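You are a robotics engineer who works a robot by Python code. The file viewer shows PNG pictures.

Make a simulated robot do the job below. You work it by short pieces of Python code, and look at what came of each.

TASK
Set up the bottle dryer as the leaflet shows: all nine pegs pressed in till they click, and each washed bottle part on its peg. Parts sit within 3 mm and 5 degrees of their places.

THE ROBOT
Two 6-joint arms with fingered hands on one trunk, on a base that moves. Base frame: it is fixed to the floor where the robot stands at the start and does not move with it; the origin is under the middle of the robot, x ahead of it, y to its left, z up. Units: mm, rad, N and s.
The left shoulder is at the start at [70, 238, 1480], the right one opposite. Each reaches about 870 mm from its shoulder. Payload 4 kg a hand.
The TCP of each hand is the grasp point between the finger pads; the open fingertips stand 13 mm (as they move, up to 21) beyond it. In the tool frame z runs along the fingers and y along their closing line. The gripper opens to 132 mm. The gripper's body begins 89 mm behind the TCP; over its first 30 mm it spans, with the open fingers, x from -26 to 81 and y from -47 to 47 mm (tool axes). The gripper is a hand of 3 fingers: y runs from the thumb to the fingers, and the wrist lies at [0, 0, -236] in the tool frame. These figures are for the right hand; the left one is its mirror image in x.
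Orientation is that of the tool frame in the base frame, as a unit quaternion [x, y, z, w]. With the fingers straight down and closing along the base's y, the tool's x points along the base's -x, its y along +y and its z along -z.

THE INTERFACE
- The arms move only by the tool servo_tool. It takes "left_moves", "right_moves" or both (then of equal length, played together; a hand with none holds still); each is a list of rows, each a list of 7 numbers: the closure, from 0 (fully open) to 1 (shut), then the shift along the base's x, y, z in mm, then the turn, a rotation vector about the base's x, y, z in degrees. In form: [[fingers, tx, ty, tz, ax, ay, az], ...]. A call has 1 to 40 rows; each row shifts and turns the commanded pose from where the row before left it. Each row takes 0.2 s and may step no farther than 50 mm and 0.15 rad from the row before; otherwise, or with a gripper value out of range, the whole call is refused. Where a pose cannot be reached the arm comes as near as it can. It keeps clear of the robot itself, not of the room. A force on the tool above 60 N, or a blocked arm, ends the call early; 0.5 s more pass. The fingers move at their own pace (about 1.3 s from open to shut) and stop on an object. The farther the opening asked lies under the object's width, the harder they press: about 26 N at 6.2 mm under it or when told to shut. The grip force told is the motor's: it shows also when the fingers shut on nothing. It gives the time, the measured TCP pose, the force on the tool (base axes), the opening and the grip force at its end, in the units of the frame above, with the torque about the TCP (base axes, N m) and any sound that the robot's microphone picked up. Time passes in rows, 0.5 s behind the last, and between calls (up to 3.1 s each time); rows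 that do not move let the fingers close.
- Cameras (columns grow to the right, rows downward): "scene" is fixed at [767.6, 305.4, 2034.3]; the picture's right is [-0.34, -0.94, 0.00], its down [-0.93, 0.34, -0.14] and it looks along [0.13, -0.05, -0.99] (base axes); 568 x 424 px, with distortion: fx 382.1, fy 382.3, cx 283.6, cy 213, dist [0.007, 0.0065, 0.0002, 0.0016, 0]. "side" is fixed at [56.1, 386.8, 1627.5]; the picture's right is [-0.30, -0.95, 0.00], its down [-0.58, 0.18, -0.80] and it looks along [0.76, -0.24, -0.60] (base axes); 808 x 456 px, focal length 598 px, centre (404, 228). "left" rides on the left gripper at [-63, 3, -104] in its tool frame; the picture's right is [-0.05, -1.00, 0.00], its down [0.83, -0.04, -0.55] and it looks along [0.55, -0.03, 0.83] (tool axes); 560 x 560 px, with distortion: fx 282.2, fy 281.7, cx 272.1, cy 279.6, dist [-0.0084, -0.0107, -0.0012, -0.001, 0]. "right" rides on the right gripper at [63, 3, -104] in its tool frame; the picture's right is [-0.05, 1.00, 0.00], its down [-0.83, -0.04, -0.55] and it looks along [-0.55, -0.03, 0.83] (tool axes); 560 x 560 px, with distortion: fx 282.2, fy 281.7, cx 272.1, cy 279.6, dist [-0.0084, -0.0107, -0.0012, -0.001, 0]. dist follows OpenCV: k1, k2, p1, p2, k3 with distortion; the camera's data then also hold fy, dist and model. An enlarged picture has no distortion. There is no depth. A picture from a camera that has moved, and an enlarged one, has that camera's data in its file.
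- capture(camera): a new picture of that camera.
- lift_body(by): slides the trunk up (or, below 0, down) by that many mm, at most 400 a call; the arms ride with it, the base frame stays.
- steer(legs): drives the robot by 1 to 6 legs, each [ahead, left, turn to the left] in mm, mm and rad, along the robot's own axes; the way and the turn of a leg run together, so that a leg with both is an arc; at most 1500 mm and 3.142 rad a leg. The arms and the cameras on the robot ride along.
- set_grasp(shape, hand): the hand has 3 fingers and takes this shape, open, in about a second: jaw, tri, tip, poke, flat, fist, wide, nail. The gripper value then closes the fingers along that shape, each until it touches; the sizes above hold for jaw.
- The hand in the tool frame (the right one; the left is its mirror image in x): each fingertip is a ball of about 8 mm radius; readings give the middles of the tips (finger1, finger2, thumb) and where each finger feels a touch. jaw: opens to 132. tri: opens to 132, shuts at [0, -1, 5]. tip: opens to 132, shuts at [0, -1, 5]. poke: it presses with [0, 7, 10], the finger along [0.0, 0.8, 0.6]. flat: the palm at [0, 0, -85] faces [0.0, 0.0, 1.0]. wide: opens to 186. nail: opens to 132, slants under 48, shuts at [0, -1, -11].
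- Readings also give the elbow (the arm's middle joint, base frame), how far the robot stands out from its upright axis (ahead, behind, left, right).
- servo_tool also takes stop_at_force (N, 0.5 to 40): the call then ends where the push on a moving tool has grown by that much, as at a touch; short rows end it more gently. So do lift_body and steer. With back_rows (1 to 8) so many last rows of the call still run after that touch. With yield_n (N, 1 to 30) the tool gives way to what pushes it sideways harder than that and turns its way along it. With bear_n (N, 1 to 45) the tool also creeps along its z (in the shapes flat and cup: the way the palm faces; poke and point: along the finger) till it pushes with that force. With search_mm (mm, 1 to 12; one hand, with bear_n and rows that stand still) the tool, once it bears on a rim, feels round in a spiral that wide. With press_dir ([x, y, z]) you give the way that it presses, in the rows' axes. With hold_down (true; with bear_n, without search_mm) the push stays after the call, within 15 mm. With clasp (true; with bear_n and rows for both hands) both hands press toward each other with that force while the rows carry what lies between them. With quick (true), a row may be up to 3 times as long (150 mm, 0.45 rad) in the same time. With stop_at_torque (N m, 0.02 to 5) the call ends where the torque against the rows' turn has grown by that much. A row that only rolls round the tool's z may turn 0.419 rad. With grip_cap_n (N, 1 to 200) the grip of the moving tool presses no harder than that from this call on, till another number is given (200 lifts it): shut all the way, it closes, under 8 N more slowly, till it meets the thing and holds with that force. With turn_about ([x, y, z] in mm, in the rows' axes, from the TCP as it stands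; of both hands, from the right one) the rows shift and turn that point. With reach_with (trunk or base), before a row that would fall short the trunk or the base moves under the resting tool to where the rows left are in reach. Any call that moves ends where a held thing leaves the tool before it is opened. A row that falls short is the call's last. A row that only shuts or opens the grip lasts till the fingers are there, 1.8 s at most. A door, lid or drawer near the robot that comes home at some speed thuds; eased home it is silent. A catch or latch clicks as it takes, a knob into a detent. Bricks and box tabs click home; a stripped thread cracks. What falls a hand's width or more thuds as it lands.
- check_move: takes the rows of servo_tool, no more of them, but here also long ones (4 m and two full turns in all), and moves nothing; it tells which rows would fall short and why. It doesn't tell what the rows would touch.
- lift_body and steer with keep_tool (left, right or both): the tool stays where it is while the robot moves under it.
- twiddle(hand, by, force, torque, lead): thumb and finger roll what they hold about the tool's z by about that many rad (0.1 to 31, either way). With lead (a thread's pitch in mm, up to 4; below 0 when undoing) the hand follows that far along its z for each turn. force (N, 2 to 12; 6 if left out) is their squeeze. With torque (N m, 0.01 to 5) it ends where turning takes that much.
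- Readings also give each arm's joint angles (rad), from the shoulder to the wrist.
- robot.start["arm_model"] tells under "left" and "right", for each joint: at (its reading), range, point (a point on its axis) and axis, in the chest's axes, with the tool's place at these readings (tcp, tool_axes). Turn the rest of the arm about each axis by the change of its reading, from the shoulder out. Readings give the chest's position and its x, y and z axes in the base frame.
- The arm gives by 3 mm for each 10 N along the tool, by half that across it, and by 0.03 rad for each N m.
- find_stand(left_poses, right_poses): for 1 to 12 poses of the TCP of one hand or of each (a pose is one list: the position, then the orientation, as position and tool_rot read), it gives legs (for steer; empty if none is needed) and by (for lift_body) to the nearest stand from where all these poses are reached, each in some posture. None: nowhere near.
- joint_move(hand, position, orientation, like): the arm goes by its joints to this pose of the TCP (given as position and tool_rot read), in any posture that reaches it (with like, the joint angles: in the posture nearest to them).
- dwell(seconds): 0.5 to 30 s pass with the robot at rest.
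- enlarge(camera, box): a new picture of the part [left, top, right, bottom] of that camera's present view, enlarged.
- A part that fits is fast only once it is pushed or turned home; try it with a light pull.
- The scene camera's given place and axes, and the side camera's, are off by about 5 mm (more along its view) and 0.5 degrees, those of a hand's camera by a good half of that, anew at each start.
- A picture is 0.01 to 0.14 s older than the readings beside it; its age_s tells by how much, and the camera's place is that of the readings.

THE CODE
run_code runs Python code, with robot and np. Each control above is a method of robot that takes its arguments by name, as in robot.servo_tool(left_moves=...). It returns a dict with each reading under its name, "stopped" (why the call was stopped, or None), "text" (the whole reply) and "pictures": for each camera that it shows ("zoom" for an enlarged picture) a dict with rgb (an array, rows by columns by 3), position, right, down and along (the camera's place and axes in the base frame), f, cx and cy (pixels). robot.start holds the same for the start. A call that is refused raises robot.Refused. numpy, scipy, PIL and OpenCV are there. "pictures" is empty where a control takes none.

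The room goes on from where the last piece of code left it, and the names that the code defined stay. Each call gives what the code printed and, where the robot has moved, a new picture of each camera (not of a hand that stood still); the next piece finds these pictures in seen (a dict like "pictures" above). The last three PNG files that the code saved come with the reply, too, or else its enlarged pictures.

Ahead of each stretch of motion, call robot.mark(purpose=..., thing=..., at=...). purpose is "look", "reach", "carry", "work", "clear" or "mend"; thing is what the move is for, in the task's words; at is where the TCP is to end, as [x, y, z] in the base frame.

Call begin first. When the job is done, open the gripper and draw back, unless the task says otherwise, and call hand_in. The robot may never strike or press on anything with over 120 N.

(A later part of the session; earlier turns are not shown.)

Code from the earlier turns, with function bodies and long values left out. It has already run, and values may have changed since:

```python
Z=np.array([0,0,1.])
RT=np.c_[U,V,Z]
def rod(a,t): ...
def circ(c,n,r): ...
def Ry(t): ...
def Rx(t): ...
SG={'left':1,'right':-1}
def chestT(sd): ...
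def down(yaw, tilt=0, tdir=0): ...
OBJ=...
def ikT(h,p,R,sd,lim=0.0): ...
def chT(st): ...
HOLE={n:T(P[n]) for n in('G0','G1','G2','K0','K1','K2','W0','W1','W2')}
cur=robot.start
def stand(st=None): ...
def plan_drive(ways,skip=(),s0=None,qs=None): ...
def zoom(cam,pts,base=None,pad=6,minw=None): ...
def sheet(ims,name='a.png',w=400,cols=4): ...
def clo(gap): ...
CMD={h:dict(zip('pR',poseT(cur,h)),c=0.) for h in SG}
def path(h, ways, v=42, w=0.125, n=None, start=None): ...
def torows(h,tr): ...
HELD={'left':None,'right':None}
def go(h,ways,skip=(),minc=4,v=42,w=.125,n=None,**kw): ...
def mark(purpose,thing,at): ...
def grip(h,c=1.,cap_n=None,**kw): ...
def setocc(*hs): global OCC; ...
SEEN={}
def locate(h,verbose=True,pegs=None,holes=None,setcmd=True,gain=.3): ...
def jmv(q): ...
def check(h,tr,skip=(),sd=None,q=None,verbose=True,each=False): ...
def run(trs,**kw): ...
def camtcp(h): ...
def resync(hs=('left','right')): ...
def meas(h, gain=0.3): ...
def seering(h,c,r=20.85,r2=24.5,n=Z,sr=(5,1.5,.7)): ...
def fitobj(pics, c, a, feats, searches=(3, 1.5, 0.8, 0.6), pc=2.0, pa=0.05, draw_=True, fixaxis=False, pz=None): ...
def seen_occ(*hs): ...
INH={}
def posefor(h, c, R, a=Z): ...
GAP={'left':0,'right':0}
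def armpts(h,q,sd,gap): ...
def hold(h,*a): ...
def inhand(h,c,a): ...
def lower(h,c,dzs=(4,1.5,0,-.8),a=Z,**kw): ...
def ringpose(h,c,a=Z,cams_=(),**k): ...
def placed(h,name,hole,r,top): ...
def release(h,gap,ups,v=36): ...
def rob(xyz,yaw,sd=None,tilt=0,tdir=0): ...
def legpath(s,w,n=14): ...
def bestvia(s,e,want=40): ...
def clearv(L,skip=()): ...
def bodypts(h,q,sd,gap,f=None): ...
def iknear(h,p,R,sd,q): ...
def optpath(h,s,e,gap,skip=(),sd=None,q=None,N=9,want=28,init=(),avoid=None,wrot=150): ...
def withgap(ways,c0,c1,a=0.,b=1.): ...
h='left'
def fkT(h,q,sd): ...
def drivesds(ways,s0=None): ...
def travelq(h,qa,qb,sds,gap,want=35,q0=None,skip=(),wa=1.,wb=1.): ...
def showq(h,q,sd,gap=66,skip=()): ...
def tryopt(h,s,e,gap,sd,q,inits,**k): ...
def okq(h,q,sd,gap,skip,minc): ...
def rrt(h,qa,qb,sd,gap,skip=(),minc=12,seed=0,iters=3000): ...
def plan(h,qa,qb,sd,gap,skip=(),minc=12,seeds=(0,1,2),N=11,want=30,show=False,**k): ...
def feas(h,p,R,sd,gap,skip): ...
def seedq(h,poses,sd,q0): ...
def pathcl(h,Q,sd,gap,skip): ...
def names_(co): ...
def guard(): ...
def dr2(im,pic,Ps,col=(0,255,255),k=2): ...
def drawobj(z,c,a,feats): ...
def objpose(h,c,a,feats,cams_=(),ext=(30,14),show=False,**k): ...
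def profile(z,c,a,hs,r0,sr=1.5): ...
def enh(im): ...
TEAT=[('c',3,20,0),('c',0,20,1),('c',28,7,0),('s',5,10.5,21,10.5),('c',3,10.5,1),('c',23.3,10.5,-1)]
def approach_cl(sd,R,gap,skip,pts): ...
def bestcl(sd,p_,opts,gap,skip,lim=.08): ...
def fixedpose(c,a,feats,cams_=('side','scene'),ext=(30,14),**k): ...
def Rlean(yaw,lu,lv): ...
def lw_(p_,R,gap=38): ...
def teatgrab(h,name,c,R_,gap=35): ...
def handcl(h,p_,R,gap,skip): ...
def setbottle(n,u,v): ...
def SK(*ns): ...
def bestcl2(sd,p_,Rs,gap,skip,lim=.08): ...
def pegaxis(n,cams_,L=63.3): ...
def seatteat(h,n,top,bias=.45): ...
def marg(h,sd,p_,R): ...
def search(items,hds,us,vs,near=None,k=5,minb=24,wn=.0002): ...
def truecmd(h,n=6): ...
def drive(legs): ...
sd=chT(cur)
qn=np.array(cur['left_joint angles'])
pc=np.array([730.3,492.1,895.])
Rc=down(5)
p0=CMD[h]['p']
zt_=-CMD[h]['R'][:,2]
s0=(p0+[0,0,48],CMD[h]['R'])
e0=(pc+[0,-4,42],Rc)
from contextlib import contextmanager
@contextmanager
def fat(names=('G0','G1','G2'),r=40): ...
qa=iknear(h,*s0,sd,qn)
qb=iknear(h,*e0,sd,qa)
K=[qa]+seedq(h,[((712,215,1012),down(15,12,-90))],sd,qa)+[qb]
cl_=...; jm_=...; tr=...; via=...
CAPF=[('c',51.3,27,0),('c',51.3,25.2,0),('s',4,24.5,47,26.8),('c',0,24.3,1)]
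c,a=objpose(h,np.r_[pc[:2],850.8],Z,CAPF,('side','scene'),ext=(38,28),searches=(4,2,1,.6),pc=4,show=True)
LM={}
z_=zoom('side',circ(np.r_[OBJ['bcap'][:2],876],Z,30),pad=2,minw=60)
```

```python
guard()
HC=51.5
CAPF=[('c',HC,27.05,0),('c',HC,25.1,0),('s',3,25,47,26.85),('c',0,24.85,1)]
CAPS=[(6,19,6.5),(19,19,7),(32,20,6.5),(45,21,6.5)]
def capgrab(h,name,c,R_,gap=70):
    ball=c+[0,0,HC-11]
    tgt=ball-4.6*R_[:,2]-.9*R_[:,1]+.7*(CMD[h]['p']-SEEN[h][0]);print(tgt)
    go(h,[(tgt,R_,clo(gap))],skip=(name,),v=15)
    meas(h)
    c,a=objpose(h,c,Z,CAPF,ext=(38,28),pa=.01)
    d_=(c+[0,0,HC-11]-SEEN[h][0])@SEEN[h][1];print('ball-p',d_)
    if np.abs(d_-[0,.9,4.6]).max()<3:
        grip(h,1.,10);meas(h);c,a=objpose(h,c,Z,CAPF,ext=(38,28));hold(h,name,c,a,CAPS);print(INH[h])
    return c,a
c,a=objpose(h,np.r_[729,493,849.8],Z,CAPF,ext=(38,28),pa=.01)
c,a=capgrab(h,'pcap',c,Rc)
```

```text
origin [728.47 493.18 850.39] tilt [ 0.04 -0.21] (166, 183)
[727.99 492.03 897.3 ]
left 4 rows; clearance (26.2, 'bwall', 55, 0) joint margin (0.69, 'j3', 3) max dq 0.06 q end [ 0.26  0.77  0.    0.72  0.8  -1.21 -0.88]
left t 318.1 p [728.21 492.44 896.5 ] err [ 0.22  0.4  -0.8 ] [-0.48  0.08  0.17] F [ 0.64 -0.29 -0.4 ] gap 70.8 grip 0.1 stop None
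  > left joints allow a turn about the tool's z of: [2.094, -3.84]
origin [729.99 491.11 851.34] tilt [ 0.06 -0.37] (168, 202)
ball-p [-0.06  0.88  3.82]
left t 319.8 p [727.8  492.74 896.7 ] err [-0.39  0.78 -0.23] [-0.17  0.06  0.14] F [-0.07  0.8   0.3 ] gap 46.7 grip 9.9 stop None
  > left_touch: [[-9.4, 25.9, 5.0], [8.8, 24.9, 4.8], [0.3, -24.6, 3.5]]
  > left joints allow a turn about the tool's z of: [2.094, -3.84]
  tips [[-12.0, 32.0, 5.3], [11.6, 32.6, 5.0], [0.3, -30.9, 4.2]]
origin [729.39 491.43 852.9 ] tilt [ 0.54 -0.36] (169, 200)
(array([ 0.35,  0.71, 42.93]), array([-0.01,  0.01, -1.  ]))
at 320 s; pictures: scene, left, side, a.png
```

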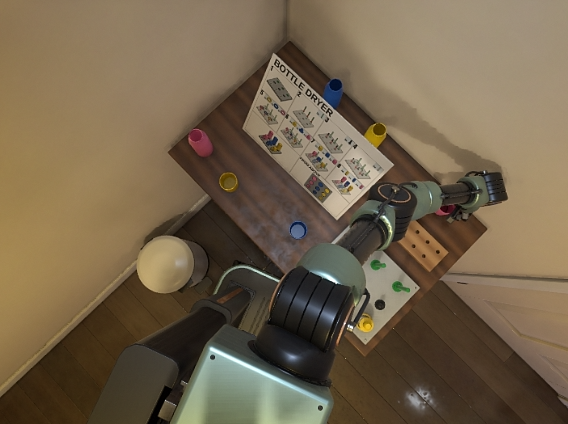

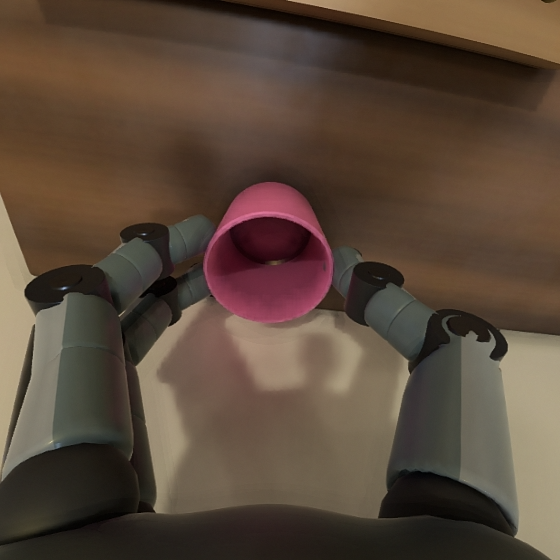

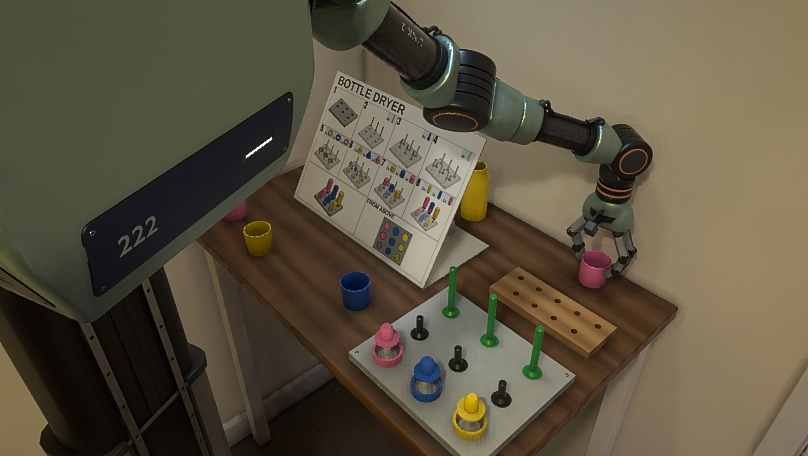

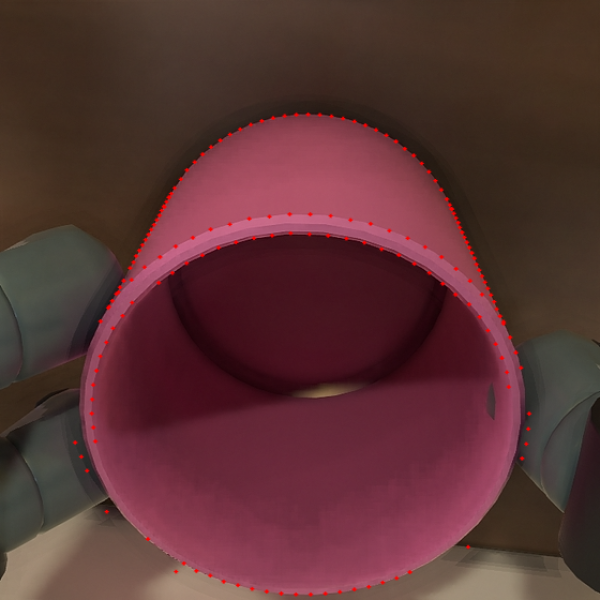

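```python
guard()
def Rrob(sd=None):
    return chT(cur)[1] if sd is None else chestT(sd)[1]
def probot(xyz,sd=None):
    cp,cR=chT(cur) if sd is None else chestT(sd);p_=cp+cR@np.array([xyz[0],xyz[1],0.]);p_[2]=xyz[2];return p_
def Rho(h,psi,sd=None): return Rrob(sd)@Rx(-SG[h]*np.pi/2)@down(psi)
def psi_of(h,sd=None):
    y_=Rrob(sd).T@CMD[h]['R'][:,1];return np.degrees(np.arctan2(y_[1],y_[0]))
def qof(h): return np.array(cur[h+'_joint angles'])
def both(trL,trR,skipL=(),skipR=(),verbose=True):
    N=max(len(trL),len(trR));trL=trL+[trL[-1]]*(N-len(trL));trR=trR+[trR[-1]]*(N-len(trR))
    a=check('left',trL,skipL,verbose=verbose);LL=check.Ls;b=check('right',trR,skipR,verbose=verbose);LR=check.Ls
    d=[(np.linalg.norm(A[:,None,:3]-B_[None,:,:3],axis=2)-A[:,3:4]-B_[None,:,3]).min() for A,B_ in zip(LL,LR)]
    if verbose: print('arm to arm',np.round(d))
    return min(a[0],b[0]),min(a[1],b[1]),min(d)
print(SG,psi_of('left'),psi_of('right'),qof('left'),qof('right'))
sd=chT(cur)
for h_,ps,y_ in(('left',0,10),('left',-20,10),('right',-90,-90),('right',-45,-90),('right',0,-90)):
    print(h_,ps,[(q.round(2),round(jmv(q).min(),2)) for q in ikT(h_,probot((380,y_,1190)),Rho(h_,ps),sd)])
```

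```text
{'left': 1, 'right': -1} -16.688400530277004 76.2941442407404 [ 0.26  0.77  0.    0.71  0.81 -1.21 -0.89] [-0.64  0.49  0.    2.39  0.39 -1.67 -0.98]
left 0 [(array([-0.1 ,  0.03,  0.  ,  1.86,  1.6 , -1.56,  0.2 ]), np.float64(0.19)), (array([-0.1 ,  0.03,  0.  ,  1.86, -1.54,  1.56, -2.95]), np.float64(0.06))]
left -20 [(array([-0.1 ,  0.03,  0.  ,  1.86,  1.6 , -1.56, -0.15]), np.float64(0.19)), (array([-0.1 ,  0.03,  0.  ,  1.86, -1.54,  1.56,  2.99]), np.float64(0.01))]
right -90 [(array([-0.11,  0.34,  0.  ,  1.83,  1.9 , -1.49,  1.71]), np.float64(0.5)), (array([-0.11,  0.34,  0.  ,  1.83, -1.25,  1.49, -1.44]), np.float64(0.5))]
right -45 [(array([-0.11,  0.34,  0.  ,  1.83,  1.9 , -1.49,  0.92]), np.float64(0.5)), (array([-0.11,  0.34,  0.  ,  1.83, -1.25,  1.49, -2.22]), np.float64(0.5))]
right 0 [(array([-0.11,  0.34,  0.  ,  1.83,  1.9 , -1.49,  0.14]), np.float64(0.5))]
at 320 s; pictures: none, as the robot has not moved
```

```python
guard()
def jpath(h,qa,qb,gap,skip=(),seeds=(),N=7,want=30,sd=None):
    sd=chT(cur) if sd is None else sd
    return optq(h,[qa]+list(seeds)+[qb],gap,skip,sd,N=N,want=want)
def stretch(h,ways,n,**k):
    tr=path(h,ways,**k)
    return tr if len(tr)>=n else path(h,ways,n=n,**{k_:v_ for k_,v_ in k.items()})
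def recvpose(c,a,psi,depth,tilt=0):
    # right hand facing the closed end (origin c, axis a toward the open end); ball centres `depth` from that end
    R=Rho('right',psi);v=np.cross(R[:,2],a);s=np.linalg.norm(v);R=(rod(v/s,np.arctan2(s,R[:,2]@a)) if s>1e-9 else np.eye(3))@R
    if tilt: R=R@Ry(np.radians(tilt))
    return c+depth*a-4.6*R[:,2]-.9*R[:,1],R
L_,R_h='left','right'
sd=chT(cur);RL=Rho('left',-10);pL=probot((380,15,1190))
ct,at=INH['left'];cH=pL+RL@ct;aH=RL@at
pR,RR=recvpose(cH,aH,60,12);pR0=pR-50*RR[:,2]
p0=CMD['left']['p'];qa=iknear('left',p0+[0,-4,35],CMD['left']['R'],sd,qof('left'));qb=iknear('left',pL,RL,sd,np.array([-.1,0,0,1.86,1.6,-1.56,0]))
with fat():
    viaL=jpath('left',qa,qb,50,N=7,want=40)
    trL=path('left',[(p0+[0,-4,35],None,None,25)]+viaL+[(pL,RL,None)],v=45,w=.135)
    qbR=iknear('right',pR0,RR,sd,np.array([-.1,.3,0,1.83,1.9,-1.5,-.9]));viaR=jpath('right',qof('right'),qbR,66,N=5)
    trR=stretch('right',withgap(viaR+[(pR0,RR,None)],CMD['right']['c'],clo(68)),len(trL),v=45,w=.135)
    print(both(trL,trR))
print([s_['p'].round() for s_ in trL])
print(robot.check_move(left_moves=torows('left',trL),right_moves=torows('right',trR))['text'][:400])
```

```text
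left 20 rows; clearance (-3.5, 'table', 44, 0) joint margin (0.21, 'j1', 19) max dq 0.14 q end [-0.1   0.05  0.    1.86  1.62 -1.56  0.02]
right 20 rows; clearance (336.2, 'yteat', 29, 19) joint margin (0.13, 'j3', 0) max dq 0.12 q end [-0.11  0.26  0.    1.83  1.84 -1.5  -0.91]
arm to arm [339. 339. 339. 339. 339. 339. 339. 339. 339. 339. 339. 339. 297. 250. 204. 158. 114.  71.  44.  35.]
(-3.5, 0.13, np.float64(34.72666672363686))
[array([728., 492., 908.]), array([728., 489., 927.]), array([736., 472., 948.]), array([755., 433., 968.]), array([771., 401., 988.]), array([ 786.,  369., 1007.]), array([ 801.,  336., 1026.]), array([ 816.,  303., 1044.]), array([ 830.,  269., 1061.]), array([ 844.,  235., 1076.]), array([ 858.,  199., 1090.]), array([ 871.,  164., 1104.]), array([ 884.,  128., 1117.]), array([ 897.,   92., 1129.]), array([ 910.,   55., 1142.]), array([ 922.,   19., 1154.]), array([ 934.,  -18., 1166.]), array([ 946.,  -54., 1179.]), array([ 953.,  -78., 1187.]), array([ 956.,  -87., 1190.])]
every row is in reach
left fingertips at the last pose, as now bent (base frame): [[296.0, 197.0, 1207.0], [294.0, 194.0, 1183.0], [339.0, 240.0, 1185.0]]
right fingertips at the last pose, as now bent (base frame): [[257.0, 265.0, 1227.0], [242.0, 250.0, 1215.0], [276.0, 285.0, 1155.0]]
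at 320 s; pictures: scene, side
```

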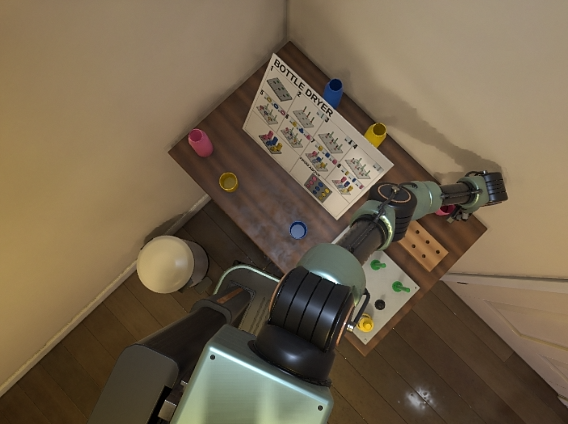

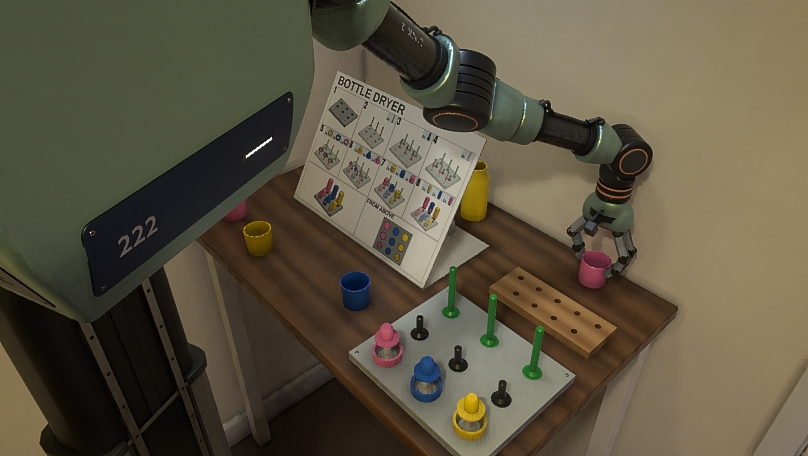

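```python
guard()
with fat(): print(check('left',trL[2:],()))
mark('carry','pink cap',pL)
run({'left':trL,'right':trR})
meas('left');meas('right')
CAPB=[('c',0,24.85,0),('s',3,25,47,26.85),('c',HC,27.05,1)]
def heldpose(h,feats,ext,**k):
    ct,at=INH[h];return objpose(h,SEEN[h][0]+SEEN[h][1]@ct,SEEN[h][1]@at,feats,ext=ext,**k)
def pose2(h,c,a,feats,ext,**k):
    seen_occ('left','right');z=zoom(h,np.vstack([circ(c,a,ext[0]),circ(c+ext[1]*a,a,ext[0])]),pad=8);c,a=fitobj([z],c,a,feats,**k);setocc()
    print(h,'sees origin',c,'axis',a.round(3),fitobj.q);pose2.z=z;return c,a
ct,at=INH['left'];cL,aL=pose2('left',SEEN['left'][0]+SEEN['left'][1]@ct,SEEN['left'][1]@at,CAPF,(30,HC));zl=pose2.z;inhand('left',cL,aL);print(INH['left'])
cR,aR=pose2('right',cL,aL,CAPB,(30,HC),searches=(5,3,1.5,.8,.6),pc=4);sheet([zl['ov'],pose2.z['ov']],w=600)
print('cap in right tool frame',(cR-SEEN['right'][0])@SEEN['right'][1],aR@SEEN['right'][1])
```

```text
left 18 rows; clearance (34.7, 'bwall', 55, 0) joint margin (0.21, 'j1', 17) max dq 0.32 q end [-0.1   0.05  0.    1.86  1.62 -1.56  0.02]
(34.7, 0.21)
left t 325.0 p [ 955.23  -86.83 1190.1 ] err [-1.08  0.46  0.1 ] [0.09 0.48 0.07] F [ 0.24 -0.44 -1.3 ] gap 46.7 grip 9.7 stop None
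right t 325.0 p [ 986.53 -164.22 1188.4 ] err [-1.5   2.48  0.01] [-0.52  0.2  -0.18] F [ 0.24 -0.44  0.  ] gap 66.0 grip 0.1 stop None
  > left_touch: [[-8.3, 26.1, 4.5], [9.6, 26.9, 5.4], [1.0, -24.9, 4.3]]
  > left joints allow a turn about the tool's z of: [2.967, -2.967]
  > right joints allow a turn about the tool's z of: [3.84, -2.094]
left sees origin [ 969.65 -126.54 1186.48] axis [-0.37  0.93  0.03] (174, 202)
(array([ 0.98,  0.82, 42.68]), array([-0.02,  0.01, -1.  ]))
right sees origin [ 973.98 -127.23 1187.26] axis [-0.36  0.93  0.01] (134, 142)
cap in right tool frame [-1.53 -0.23 40.34] [0.   0.01 1.  ]
at 325 s; pictures: scene, right, left, side, a.png
```

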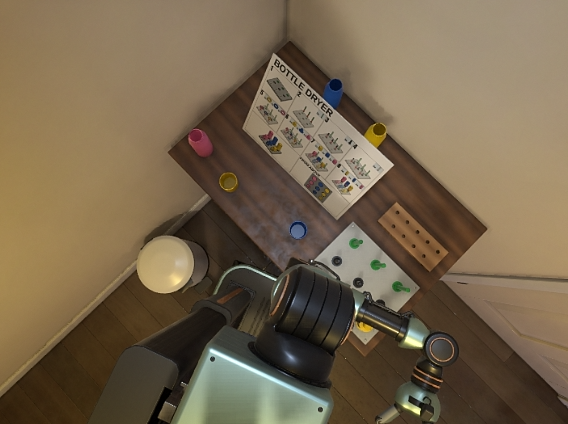

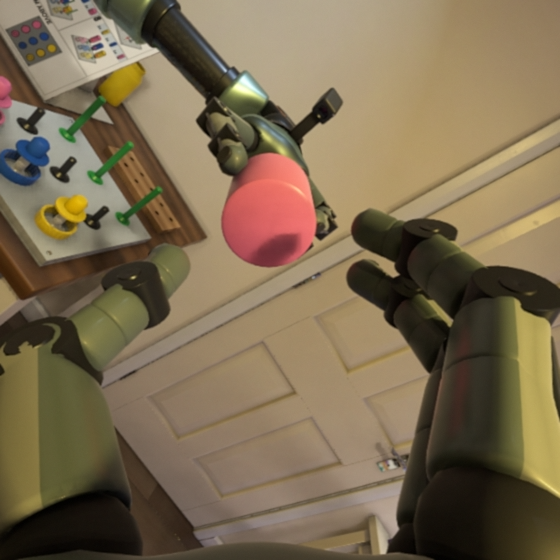

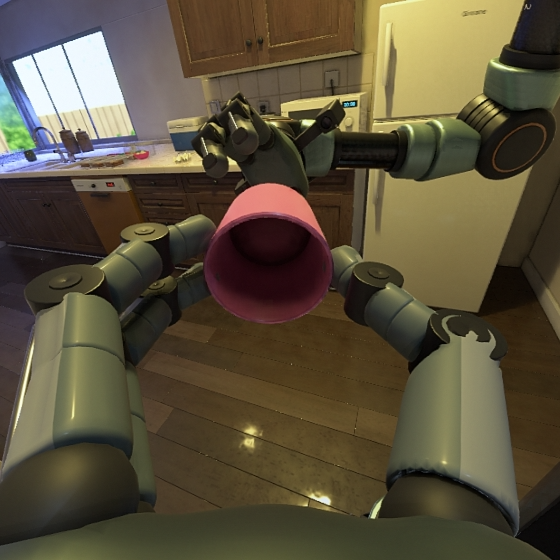

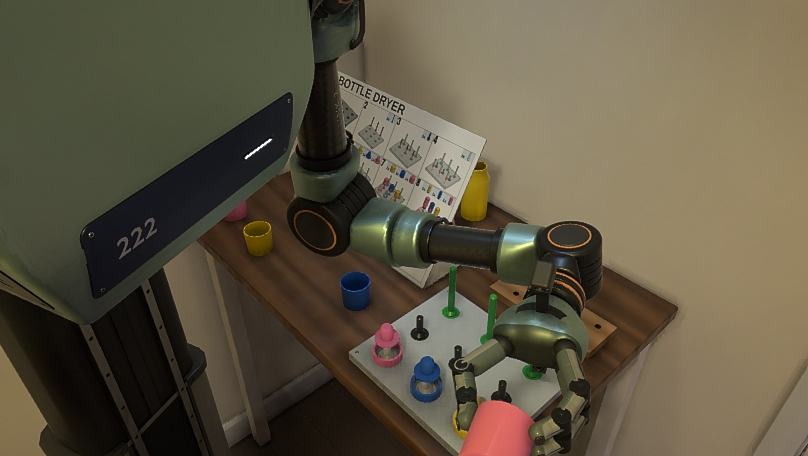

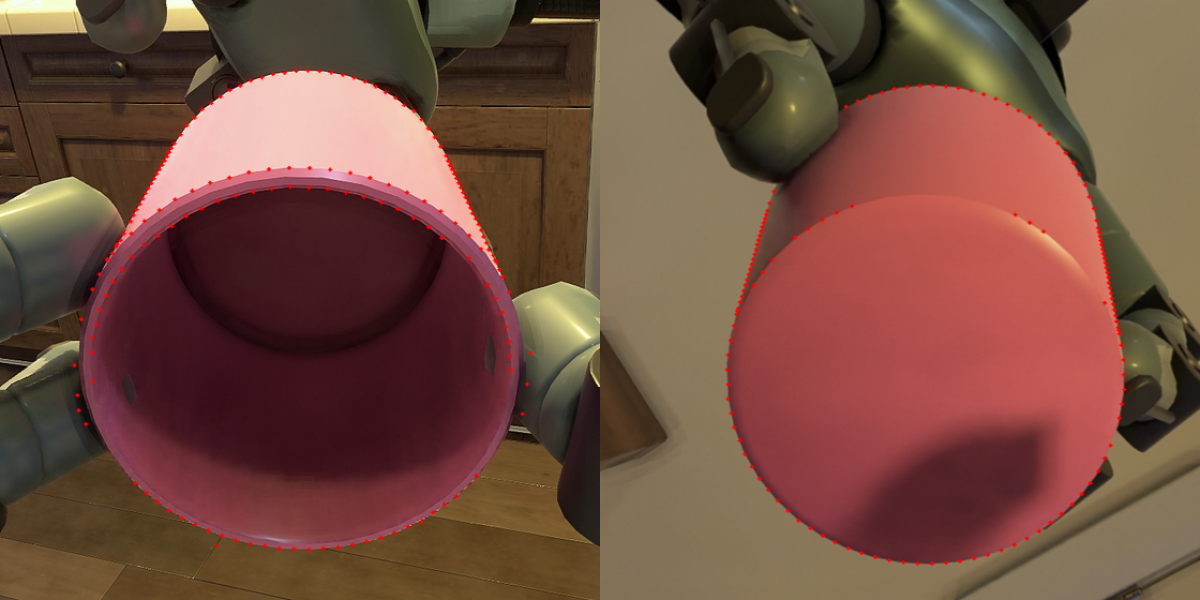

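```python
guard()
def receive(name,cR,aR,feats,ext,depth,gap,cap_n,spheres,tilt=0,label=''):
    h='right';ps,Rs=SEEN[h]
    # wanted tool pose, relative to what this hand's camera sees
    R=Rs@Ry(-np.radians(tilt));v=np.cross(R[:,2],aR);s=np.linalg.norm(v);R=rod(v/s,np.arctan2(s,R[:,2]@aR))@R@Ry(np.radians(tilt))
    p=cR+depth*aR-4.6*R[:,2]-.9*R[:,1]
    p1=CMD[h]['p']+(p-ps);R1=R@Rs.T@CMD[h]['R'];d=np.linalg.norm(p-ps)
    tr=path(h,[(p1-.45*d*aR,R1,None),(p1,R1,clo(gap))],v=16)
    mark('reach',label,p1);run({h:tr});meas(h,gain=0)
    c,a=pose2(h,cR+(SEEN[h][0]-p)*0,aR,feats,ext,searches=(4,2.5,1.5,.8,.6),pc=4);sheet([pose2.z['ov']],w=600)
    d_=(c+depth*a-SEEN[h][0])@SEEN[h][1];print('ball plane centre in tool',d_,'axis',(a@SEEN[h][1]).round(3))
    e=d_-[0,.9,4.6]
    if np.abs(e).max()>5: return None
    s_=dict(CMD[h]);rows=[]
    if np.abs(e[:2]).max()>1.2:
        s_['p']=s_['p']+.8*(s_['R'][:,:2]@e[:2]);rows=[dict(s_,c=clo(gap-5))]
    run({h:rows+[dict(s_,c=1.)]},grip_cap_n=cap_n);print(cur['right_fingertips'],'left F',np.array(cur['left_ft_force'])@RT,'left gap',cur['left_finger_gap'])
    meas(h,gain=0);c,a=pose2(h,c,a,feats,ext);sheet([pose2.z['ov']],w=600)
    hold(h,name,c,a,spheres);print(INH[h]);return c,a
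r_=receive('pcap',cR,aR,CAPB,(30,HC),12,66,10,CAPS,label='pink cap')
```

```text
right t 326.3 p [ 969.42 -121.99 1186.2 ] err [-1.72 -0.67 -0.77] [-0.03  0.06  0.1 ] F [-0.13 -0.05 -0.3 ] gap 65.5 grip 0.1 stop None
  > left_touch: [[-9.1, 26.2, 5.5], [8.3, 27.0, 5.1], [1.4, -25.7, 3.6]]
  > right joints allow a turn about the tool's z of: [3.84, -2.094]
right sees origin [ 974.94 -126.44 1188.14] axis [-0.36  0.93  0.02] (144, 146)
ball plane centre in tool [-0.11  1.48  5.44] axis [ 0. -0.  1.]
right t 328.1 p [ 969.65 -122.21 1186.3 ] err [-1.49 -0.89 -0.67] [-0.03  0.06  0.1 ] F [ 1.03 -0.15  0.2 ] gap 44.1 grip 9.8 stop None
  > left_touch: [[-9.3, 26.1, 4.4], [9.7, 26.7, 4.8], [0.4, -25.0, 4.2]]
  > right_touch: [[9.9, 24.6, 4.7], [-8.5, 23.6, 4.8], [-0.7, -24.3, 3.7]]
  > right joints allow a turn about the tool's z of: [3.84, -2.094]
[[11.7, 30.7, 4.5], [-12.5, 30.1, 4.6], [-0.2, -31.0, 4.5]] left F [ 0.11 -0.49  1.1 ] left gap 46.3
right sees origin [ 975.16 -126.91 1188.11] axis [-0.37  0.93  0.01] (127, 134)
(array([-0.1 ,  1.35, -6.65]), array([ 0.01, -0.01,  1.  ]))
at 328 s; pictures: scene, right, side, a.png
```

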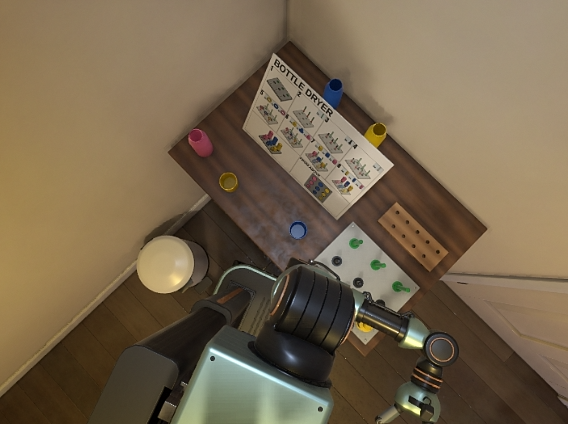

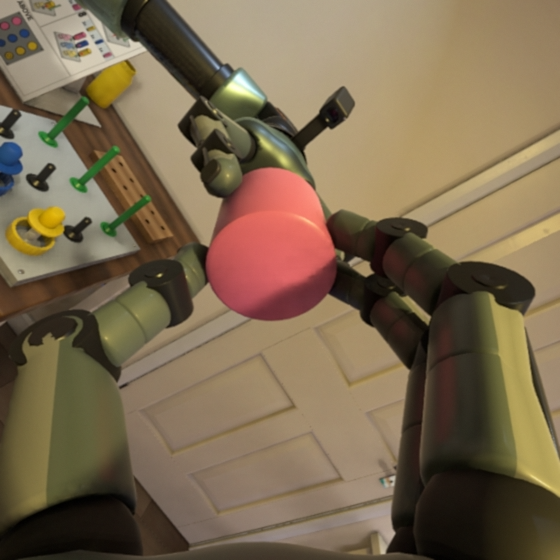

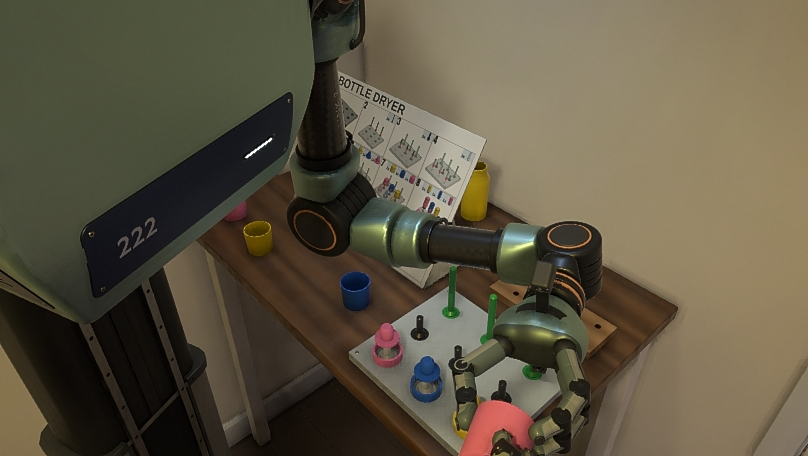

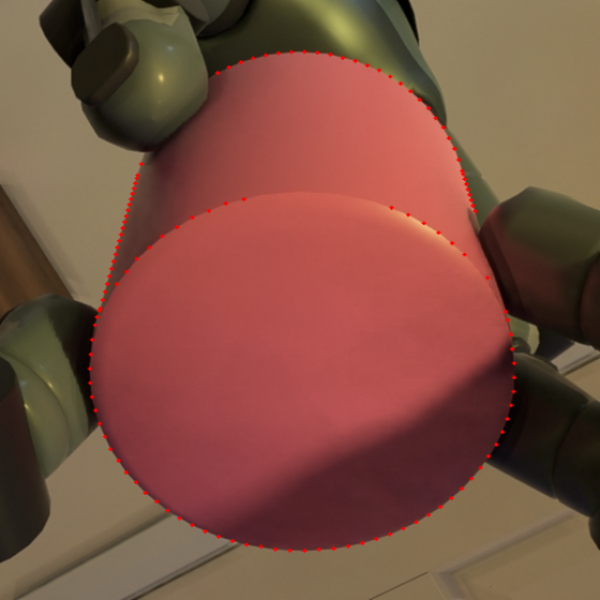

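```python
guard()
Hs=dict(HELD);HELD['left']=None;HELD['right']=None
print('K0,K1,K2,ycap,pbottle,G0');search([('right',HOLE['K0'],(913,975),0),('left',(218.5,73),(895,930),0,8),('right',HOLE['K1'],(913,975),0),('right',HOLE['K2'],(913,975),0),('left',(76,93),(970,1005),0,10),('right',HOLE['G0'],(970,1085),20,10)],range(20,46,3),range(600,760,10),range(-420,-280,10),near=(660,-300,0),k=8,wn=.00005)
print('bcap');search([('left',(472,121),(892,940))],range(-20,10,5),range(620,740,20),range(-380,-240,20),near=(660,-340,10))
HELD.update(Hs)
```

```text
K0,K1,K2,ycap,pbottle,G0
   ((640, -370, 29), 31, array([0.13, 0.11, 0.22, 0.38, 0.17, 0.25]))
   ((630, -380, 26), 28, array([0.1 , 0.12, 0.21, 0.33, 0.31, 0.2 ]))
   ((660, -340, 32), 53, array([0.1 , 0.09, 0.21, 0.41, 0.2 , 0.23]))
   ((640, -360, 29), 36, array([0.12, 0.1 , 0.21, 0.38, 0.3 , 0.24]))
   ((650, -360, 29), 45, array([0.09, 0.12, 0.21, 0.35, 0.22, 0.21]))
   ((640, -350, 29), 41, array([0.1 , 0.09, 0.21, 0.39, 0.34, 0.22]))
   ((630, -370, 26), 33, array([0.09, 0.12, 0.21, 0.33, 0.37, 0.19]))
   ((640, -340, 29), 46, array([0.08, 0.08, 0.21, 0.39, 0.34, 0.21]))
bcap
   ((660, -340, -10), 104, array([0.24]))
   ((660, -340, -15), 92, array([0.32]))
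   ((660, -360, -10), 107, array([0.24]))
   ((660, -320, -10), 100, array([0.23]))
   ((680, -340, -10), 123, array([0.29]))
at 328 s; pictures: none, as the robot has not moved
```

```python
guard()
sX=np.array([655,-345,-10,1480.]);sS=np.array([645,-360,29,1480.]);vv=bestvia(stand(),sX);print(vv);sds=drivesds([vv,sX])
def partways(qL,qR,gapL,back=45,seedsL=(),seedsR=(),tailL=(),tailR=(),NL=7,NR=7,skipL=(),skipR=(),v=45,w=.135):
    # left lets go and draws back along its axis; then both arms go on together
    sd=chT(cur);l0=CMD['left'];r0=CMD['right'];HELD['left']=None
    pb=l0['p']-back*l0['R'][:,2];qa=iknear('left',pb,l0['R'],sd,qof('left'))
    with fat():
        viaL=jpath('left',qa,qL,gapL,skipL,seedsL,N=NL);viaR=jpath('right',qof('right'),qR,GAP['right'],skipR,seedsR,N=NR)
    g1=GAP['left']+20
    trL=release('left',g1,[(pb,None,None,28)]+withgap(viaL+[(*fkT('left',qL,sd),None)],clo(g1),clo(gapL))+list(tailL),v=v)
    trR=[dict(r0)]*4+path('right',viaR+[(*fkT('right',qR,sd),None)]+list(tailR),v=v,w=w)
    return trL,trR
sd=chT(cur)
qL=iknear('left',np.array([478,118,1025.]),down(80),sX,np.array([0,.1,0,1.8,.1,-1.8,0]));print(qL)
qR=iknear('right',probot((350,-270,1035),sS),Rrob(sS)@down(25),sS,np.array([0,.1,0,1.8,.1,-1.8,0]));print(qR)
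trL,trR=partways(qL,qR,72)
with fat(): print(both(trL,trR))
legs=plan_drive([vv,sX],qs={'left':qL,'right':qR});print(legs)
print([min(clearv(bodypts(h_,q_,s_,72)).min() for s_ in drivesds([vv,sX,sS])) for h_,q_ in(('left',qL),('right',qR))])
```

```text
[ 684.62 -305.42  -47.92]
[ 0.07  0.07  0.    1.9   0.08 -1.97  0.02]
[-0.14  0.19  0.    2.15  0.21 -2.   -0.32]
left 21 rows; clearance (73.7, 'G2', 29, 20) joint margin (0.03, 'j5', 20) max dq 0.17 q end [ 0.07  0.07  0.    1.9   0.08 -1.97  0.02]
right 21 rows; clearance (296.8, 'yteat', 118, 4) joint margin (0.0, 'j5', 18) max dq 0.17 q end [-0.14  0.19  0.    2.15  0.21 -2.   -0.32]
arm to arm [ -1.   2.   6.   6.  29.  56.  83. 111. 142. 175. 209. 243. 279. 317. 339. 339. 339. 339. 339. 339. 339.]
(73.7, 0.0, np.float64(-1.1484558746772322))
base (37, 'pedal') [ 670. -319.  -33. 1480.] arms [((39.3, 'G1', 9), 'left'), ((180.1, 'yteat', 9), 'right')]
[[31.891134579161054, -97.55154223509355, 0.35837782657075884], [-49.883151803640516, 6.878236084371386, 0.6618477323453595]]
[np.float64(39.075936858656405), np.float64(51.46183521080589)]
at 328 s; pictures: none, as the robot has not moved
```

```python
guard()
qL=iknear('left',np.array([478,118,1025.]),down(80,10,-100),sX,np.array([0,.1,0,1.8,.1,-1.8,0]));print(qL)
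qR=iknear('right',probot((370,-270,1035),sS),Rrob(sS)@down(25,12,180),sS,np.array([0,.1,0,1.8,.1,-1.8,0]));print(qR)
trL,trR=partways(qL,qR,72)
with fat(): cl_,jm_,aa_=both(trL,trR)
legs=plan_drive([vv,sX],qs={'left':qL,'right':qR})
cd_=[min(clearv(bodypts(h_,q_,s_,72)).min() for s_ in drivesds([vv,sX,sS])) for h_,q_ in(('left',qL),('right',qR))];print(cd_)
assert cl_>20 and jm_>.08 and min(cd_)>25
bc_=np.array([472,121,895.])
mark('reach','blue cap',bc_)
run({'left':trL,'right':trR});assert cur['right_finger_gap']>40
drive(legs)
meas('right',gain=0);c,a=heldpose('right',CAPB,(38,25));print((c-SEEN['right'][0])@SEEN['right'][1],a@SEEN['right'][1])
```

```text
[-0.06  0.08  0.    2.03  0.08 -1.8   0.04]
[-0.24  0.22  0.    2.23  0.2  -1.76 -0.3 ]
left 20 rows; clearance (70.0, 'G2', 29, 19) joint margin (0.19, 'j5', 17) max dq 0.18 q end [-0.05  0.08  0.    2.03  0.08 -1.8   0.04]
right 20 rows; clearance (297.1, 'yteat', 118, 4) joint margin (0.23, 'j1', 0) max dq 0.17 q end [-0.24  0.22  0.    2.23  0.2  -1.76 -0.3 ]
arm to arm [ -1.   2.   6.   6.  30.  57.  84. 114. 145. 177. 212. 248. 287. 327. 339. 339. 339. 339. 339. 339.]
base (37, 'pedal') [ 670. -319.  -33. 1480.] arms [((44.8, 'G1', 9), 'left'), ((177.9, 'yteat', 9), 'right')]
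[np.float64(46.79241791094023), np.float64(48.52627177623526)]
left t 333.4 p [ 906.63  149.03 1023.7 ] err [ 0.75  0.49 -1.17] [-0.17  0.19  0.03] F [ 0.42 -0.52 -0.3 ] gap 70.2 grip 0.1 stop None
right t 333.4 p [1052.11 -358.9  1034.2 ] err [-0.55 -1.05 -0.75] [-0.27  0.38  0.01] F [ 0.16  0.59 -0.3 ] gap 43.5 grip 9.9 stop None
  > right_touch: [[10.1, 24.5, 5.0], [-9.0, 24.4, 6.0], [0.4, -23.8, 4.9]]
  > left joints allow a turn about the tool's z of: [2.967, -2.967]
  > right joints allow a turn about the tool's z of: [3.316, -2.618]
  > right_touch: [[10.3, 25.3, 4.8], [-9.5, 23.3, 6.0], [-0.2, -23.9, 3.9]]
stand [ 655.51 -350.87   -9.78 1480.4 ] stopped None
origin [ 988.79  -30.57 1041.1 ] tilt [ 1.8  10.48] (123, 134)
[-0.32  1.3  -6.08] [ 0.01 -0.01  1.  ]
at 337 s; pictures: scene, right, left, side, a.png
```

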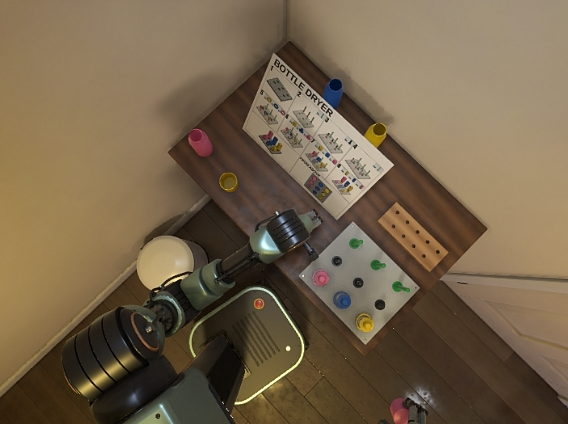

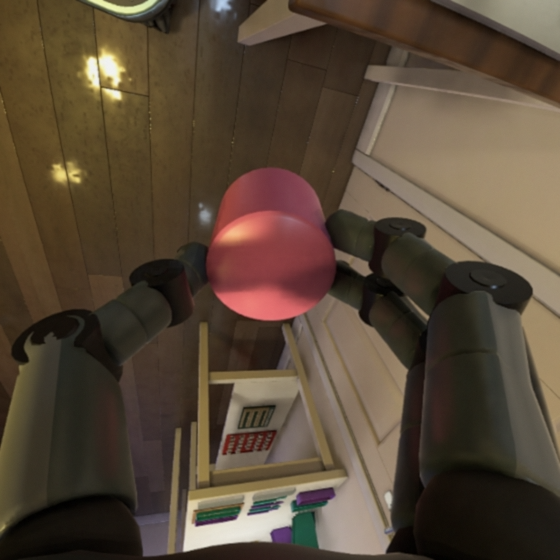

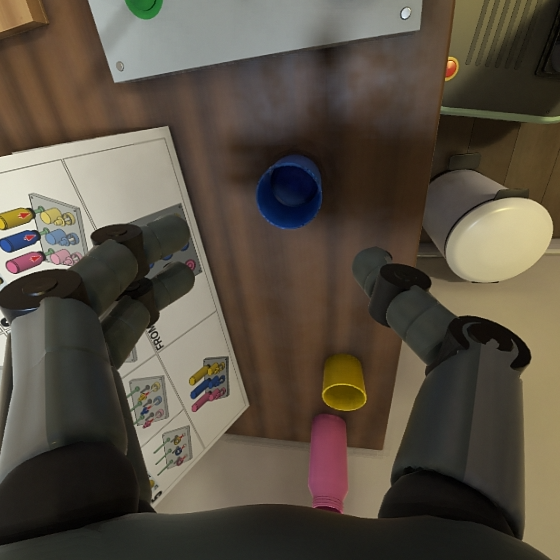

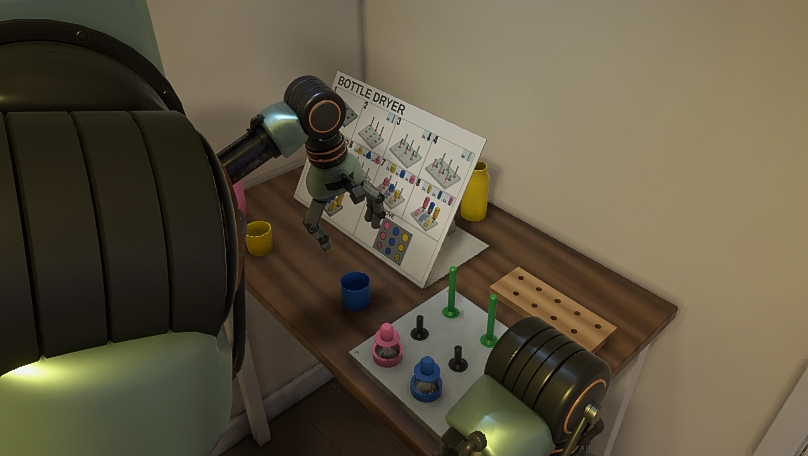

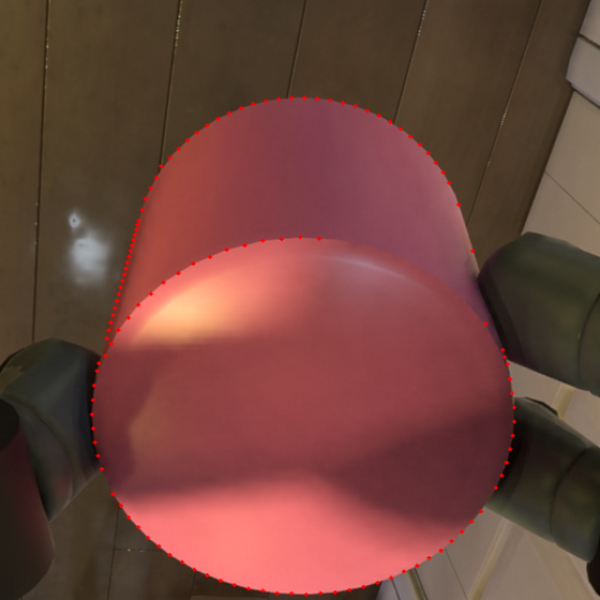

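```python
guard();h='left'
meas(h,gain=0)
c,a=objpose(h,np.array([472,121,850.8]),Z,CAPF,('side',),ext=(38,28),pa=.01,searches=(4,2,1,.6),pc=4)
def capgrab2(h,name,c,R_,gap=70,pre=()):
    ball=c+[0,0,HC-12]
    tgt=ball-4.6*R_[:,2]-.9*R_[:,1];print(tgt)
    go(h,list(pre)+[(tgt+[0,0,34],R_,clo(gap+2)),(tgt,R_,clo(gap),17)],skip=(name,),v=36)
    meas(h,gain=0)
    c,a=objpose(h,c,Z,CAPF,ext=(38,28),pa=.01,searches=(4,2.5,1.5,.8,.6),pc=4)
    d_=(c+[0,0,HC-12]-SEEN[h][0])@SEEN[h][1];e=d_-[0,.9,4.6];print('ball-p',d_)
    if np.abs(e).max()<5:
        s_=dict(CMD[h]);rows=[]
        if np.abs(e).max()>1.6: s_['p']=s_['p']+.8*s_['R']@e;rows=[dict(s_,c=clo(gap-5))]
        run({h:rows+[dict(s_,c=1.)]},grip_cap_n=10);meas(h,gain=0);c,a=objpose(h,c,Z,CAPF,ext=(38,28));hold(h,name,c,a,CAPS);print(INH[h])
    return c,a
c,a=capgrab2(h,'bcap',np.r_[c[:2],850.8],down(76))
```

```text
origin [472.29 120.1  853.07] tilt [ 0.21 -0.01] (322, 417)
[472.07 119.22 894.9 ]
left 7 rows; clearance (69.8, 'leaf', 9, 6) joint margin (0.22, 'j5', 0) max dq 0.13 q end [ 0.05  0.07  0.    1.51  0.07 -1.56 -0.07]
left t 338.7 p [471.57 119.94 894.6 ] err [-0.5   0.71 -0.3 ] [ 0.14 -0.29  0.18] F [ 0.05 -0.13  0.5 ] gap 70.2 grip 0.1 stop None
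  > right_touch: [[10.6, 24.8, 4.1], [-10.5, 23.8, 5.9], [0.1, -23.7, 3.6]]
  > left joints allow a turn about the tool's z of: [2.793, -2.967]
origin [471.06 119.66 851.5 ] tilt [ 0.28 -0.06] (159, 203)
ball-p [-1.08  0.23  2.11]
left t 340.4 p [472.43 119.65 898.4 ] err [-0.35  1.16  1.51] [ 0.14 -0.29  0.18] F [ 0.15 -0.4  -0.1 ] gap 47.0 grip 10.4 stop None
  > left_touch: [[-9.2, 25.9, 4.5], [8.7, 26.0, 5.3], [-0.5, -24.5, 4.2]]
  > right_touch: [[9.9, 25.1, 4.9], [-10.6, 24.3, 5.8], [-0.5, -24.1, 3.8]]
  > left joints allow a turn about the tool's z of: [2.793, -2.967]
origin [470.26 120.08 852.92] tilt [0.68 0.7 ] (164, 198)
(array([-0.28,  0.44, 43.62]), array([-0.01,  0.02, -1.  ]))
at 340 s; pictures: scene, left, side, a.png
```

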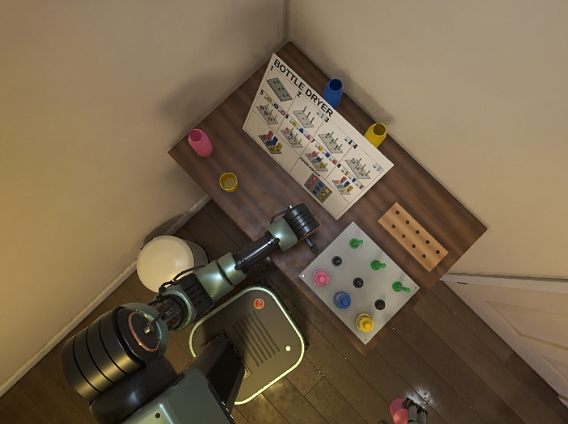

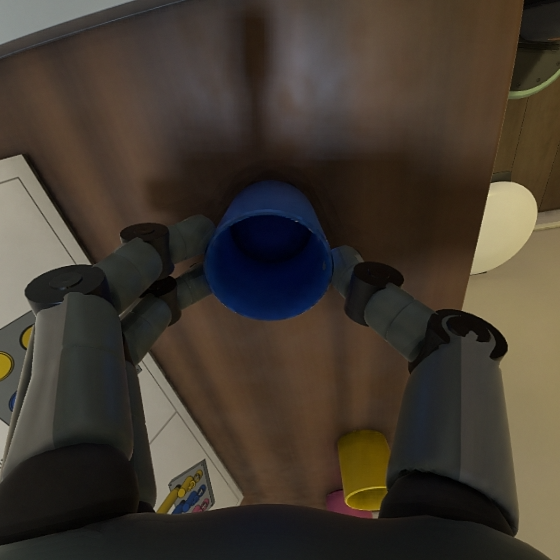

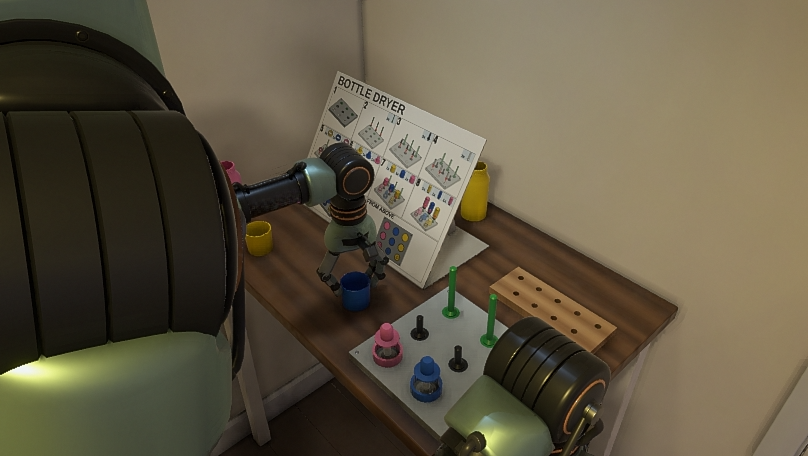

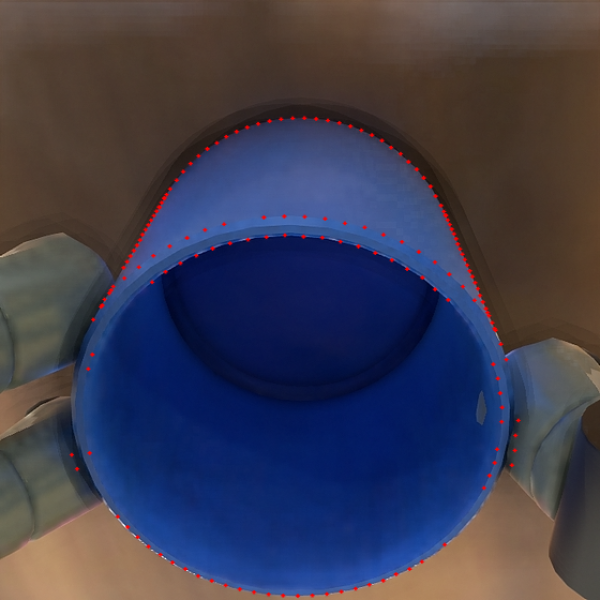

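```python
guard()
def tohandover(psi=-10,xyz=(380,15,1190),up=(0,0,35),seeds=(),want=40,N=7):
    sd=chT(cur);RL=Rho('left',psi);pL=probot(xyz);p0=CMD['left']['p']+up
    qa=iknear('left',p0,CMD['left']['R'],sd,qof('left'));qb=iknear('left',pL,RL,sd,np.array([-.1,0,0,1.86,1.6,-1.56,np.radians(psi)+.2]))
    with fat(): viaL=jpath('left',qa,qb,GAP['left'],seeds=seeds,N=N,want=want)
    return path('left',[(p0,None,None,25)]+viaL+[(pL,RL,None)],v=45,w=.135),pL,RL,qb
trL,pL,RL,qL=tohandover()
with fat(): cl_,jm_,aa_=both(trL[2:],[dict(CMD['right'])])
assert cl_>20 and jm_>.08 and aa_>40
legs=plan_drive([sS],qs={'left':qL,'right':qof('right')})
cd_=[min(clearv(bodypts(h_,q_,s_,50)).min() for s_ in drivesds([sS])) for h_,q_ in(('left',qL),('right',qof('right')))];print(cd_,legs);assert min(cd_)>25
mark('carry','blue cap',pL)
run({'left':trL});assert cur['left_finger_gap']>40
mark('carry','pink cap',HOLE['K0']+[0,0,45])
drive(legs)
h='right';setocc(h);locate(h,gain=.0);c,a=heldpose(h,CAPB,(38,25));inhand(h,c,a);print(INH[h])
```

```text
left 15 rows; clearance (32.1, 'table', 48, 0) joint margin (0.21, 'j1', 14) max dq 0.19 q end [-0.1   0.05  0.    1.86  1.62 -1.56  0.02]
right 15 rows; clearance (151.0, 'table', 79, 0) joint margin (0.23, 'j5', 0) max dq 0.02 q end [-0.23  0.22  0.    2.22  0.2  -1.77 -0.31]
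arm to arm [339. 339. 339. 339. 339. 328. 300. 275. 251. 229. 210. 195. 181. 172. 168.]
base (41, 'pedal') [ 645. -360.   29. 1480.] arms [((207.3, 'pteat', 42), 'left'), ((79.1, 'bteat', 29), 'right')]
[np.float64(207.34825043271036), np.float64(50.06713837582038)] [[-7.404964312348521, 12.106292277329379, 0.6789039671939068]]
left t 344.2 p [ 707.98   27.25 1190.9 ] err [ 0.72 -1.64  0.9 ] [-0.26  0.01  0.11] F [ 0.38  0.59 -0.8 ] gap 46.5 grip 9.3 stop None
  > left_touch: [[-8.7, 26.5, 4.9], [8.8, 26.6, 5.2], [-0.7, -24.0, 4.3]]
  > right_touch: [[10.0, 24.3, 5.1], [-9.0, 23.7, 5.6], [-0.5, -24.7, 4.3]]
  > left joints allow a turn about the tool's z of: [2.967, -2.967]
  > left_touch: [[-8.8, 26.7, 5.1], [9.3, 25.9, 4.7], [-1.0, -24.5, 3.7]]
  > right_touch: [[10.2, 24.5, 5.1], [-10.6, 24.3, 5.3], [-0.3, -23.4, 4.2]]
stand [ 646.09 -361.5    29.41 1481.2 ] stopped None
locate ['G0', 'K0'] read [ 700.17   98.57 1034.58] seen [ 698.46   96.71 1034.75] cmd [ 699.27   97.23 1035.19] rms 0.81
origin [ 698.23   96.86 1040.91] tilt [-5.3   9.11] (136, 140)
(array([-0.51,  1.37, -5.99]), array([ 0.01, -0.01,  1.  ]))
at 347 s; pictures: scene, right, left, side, a.png
```

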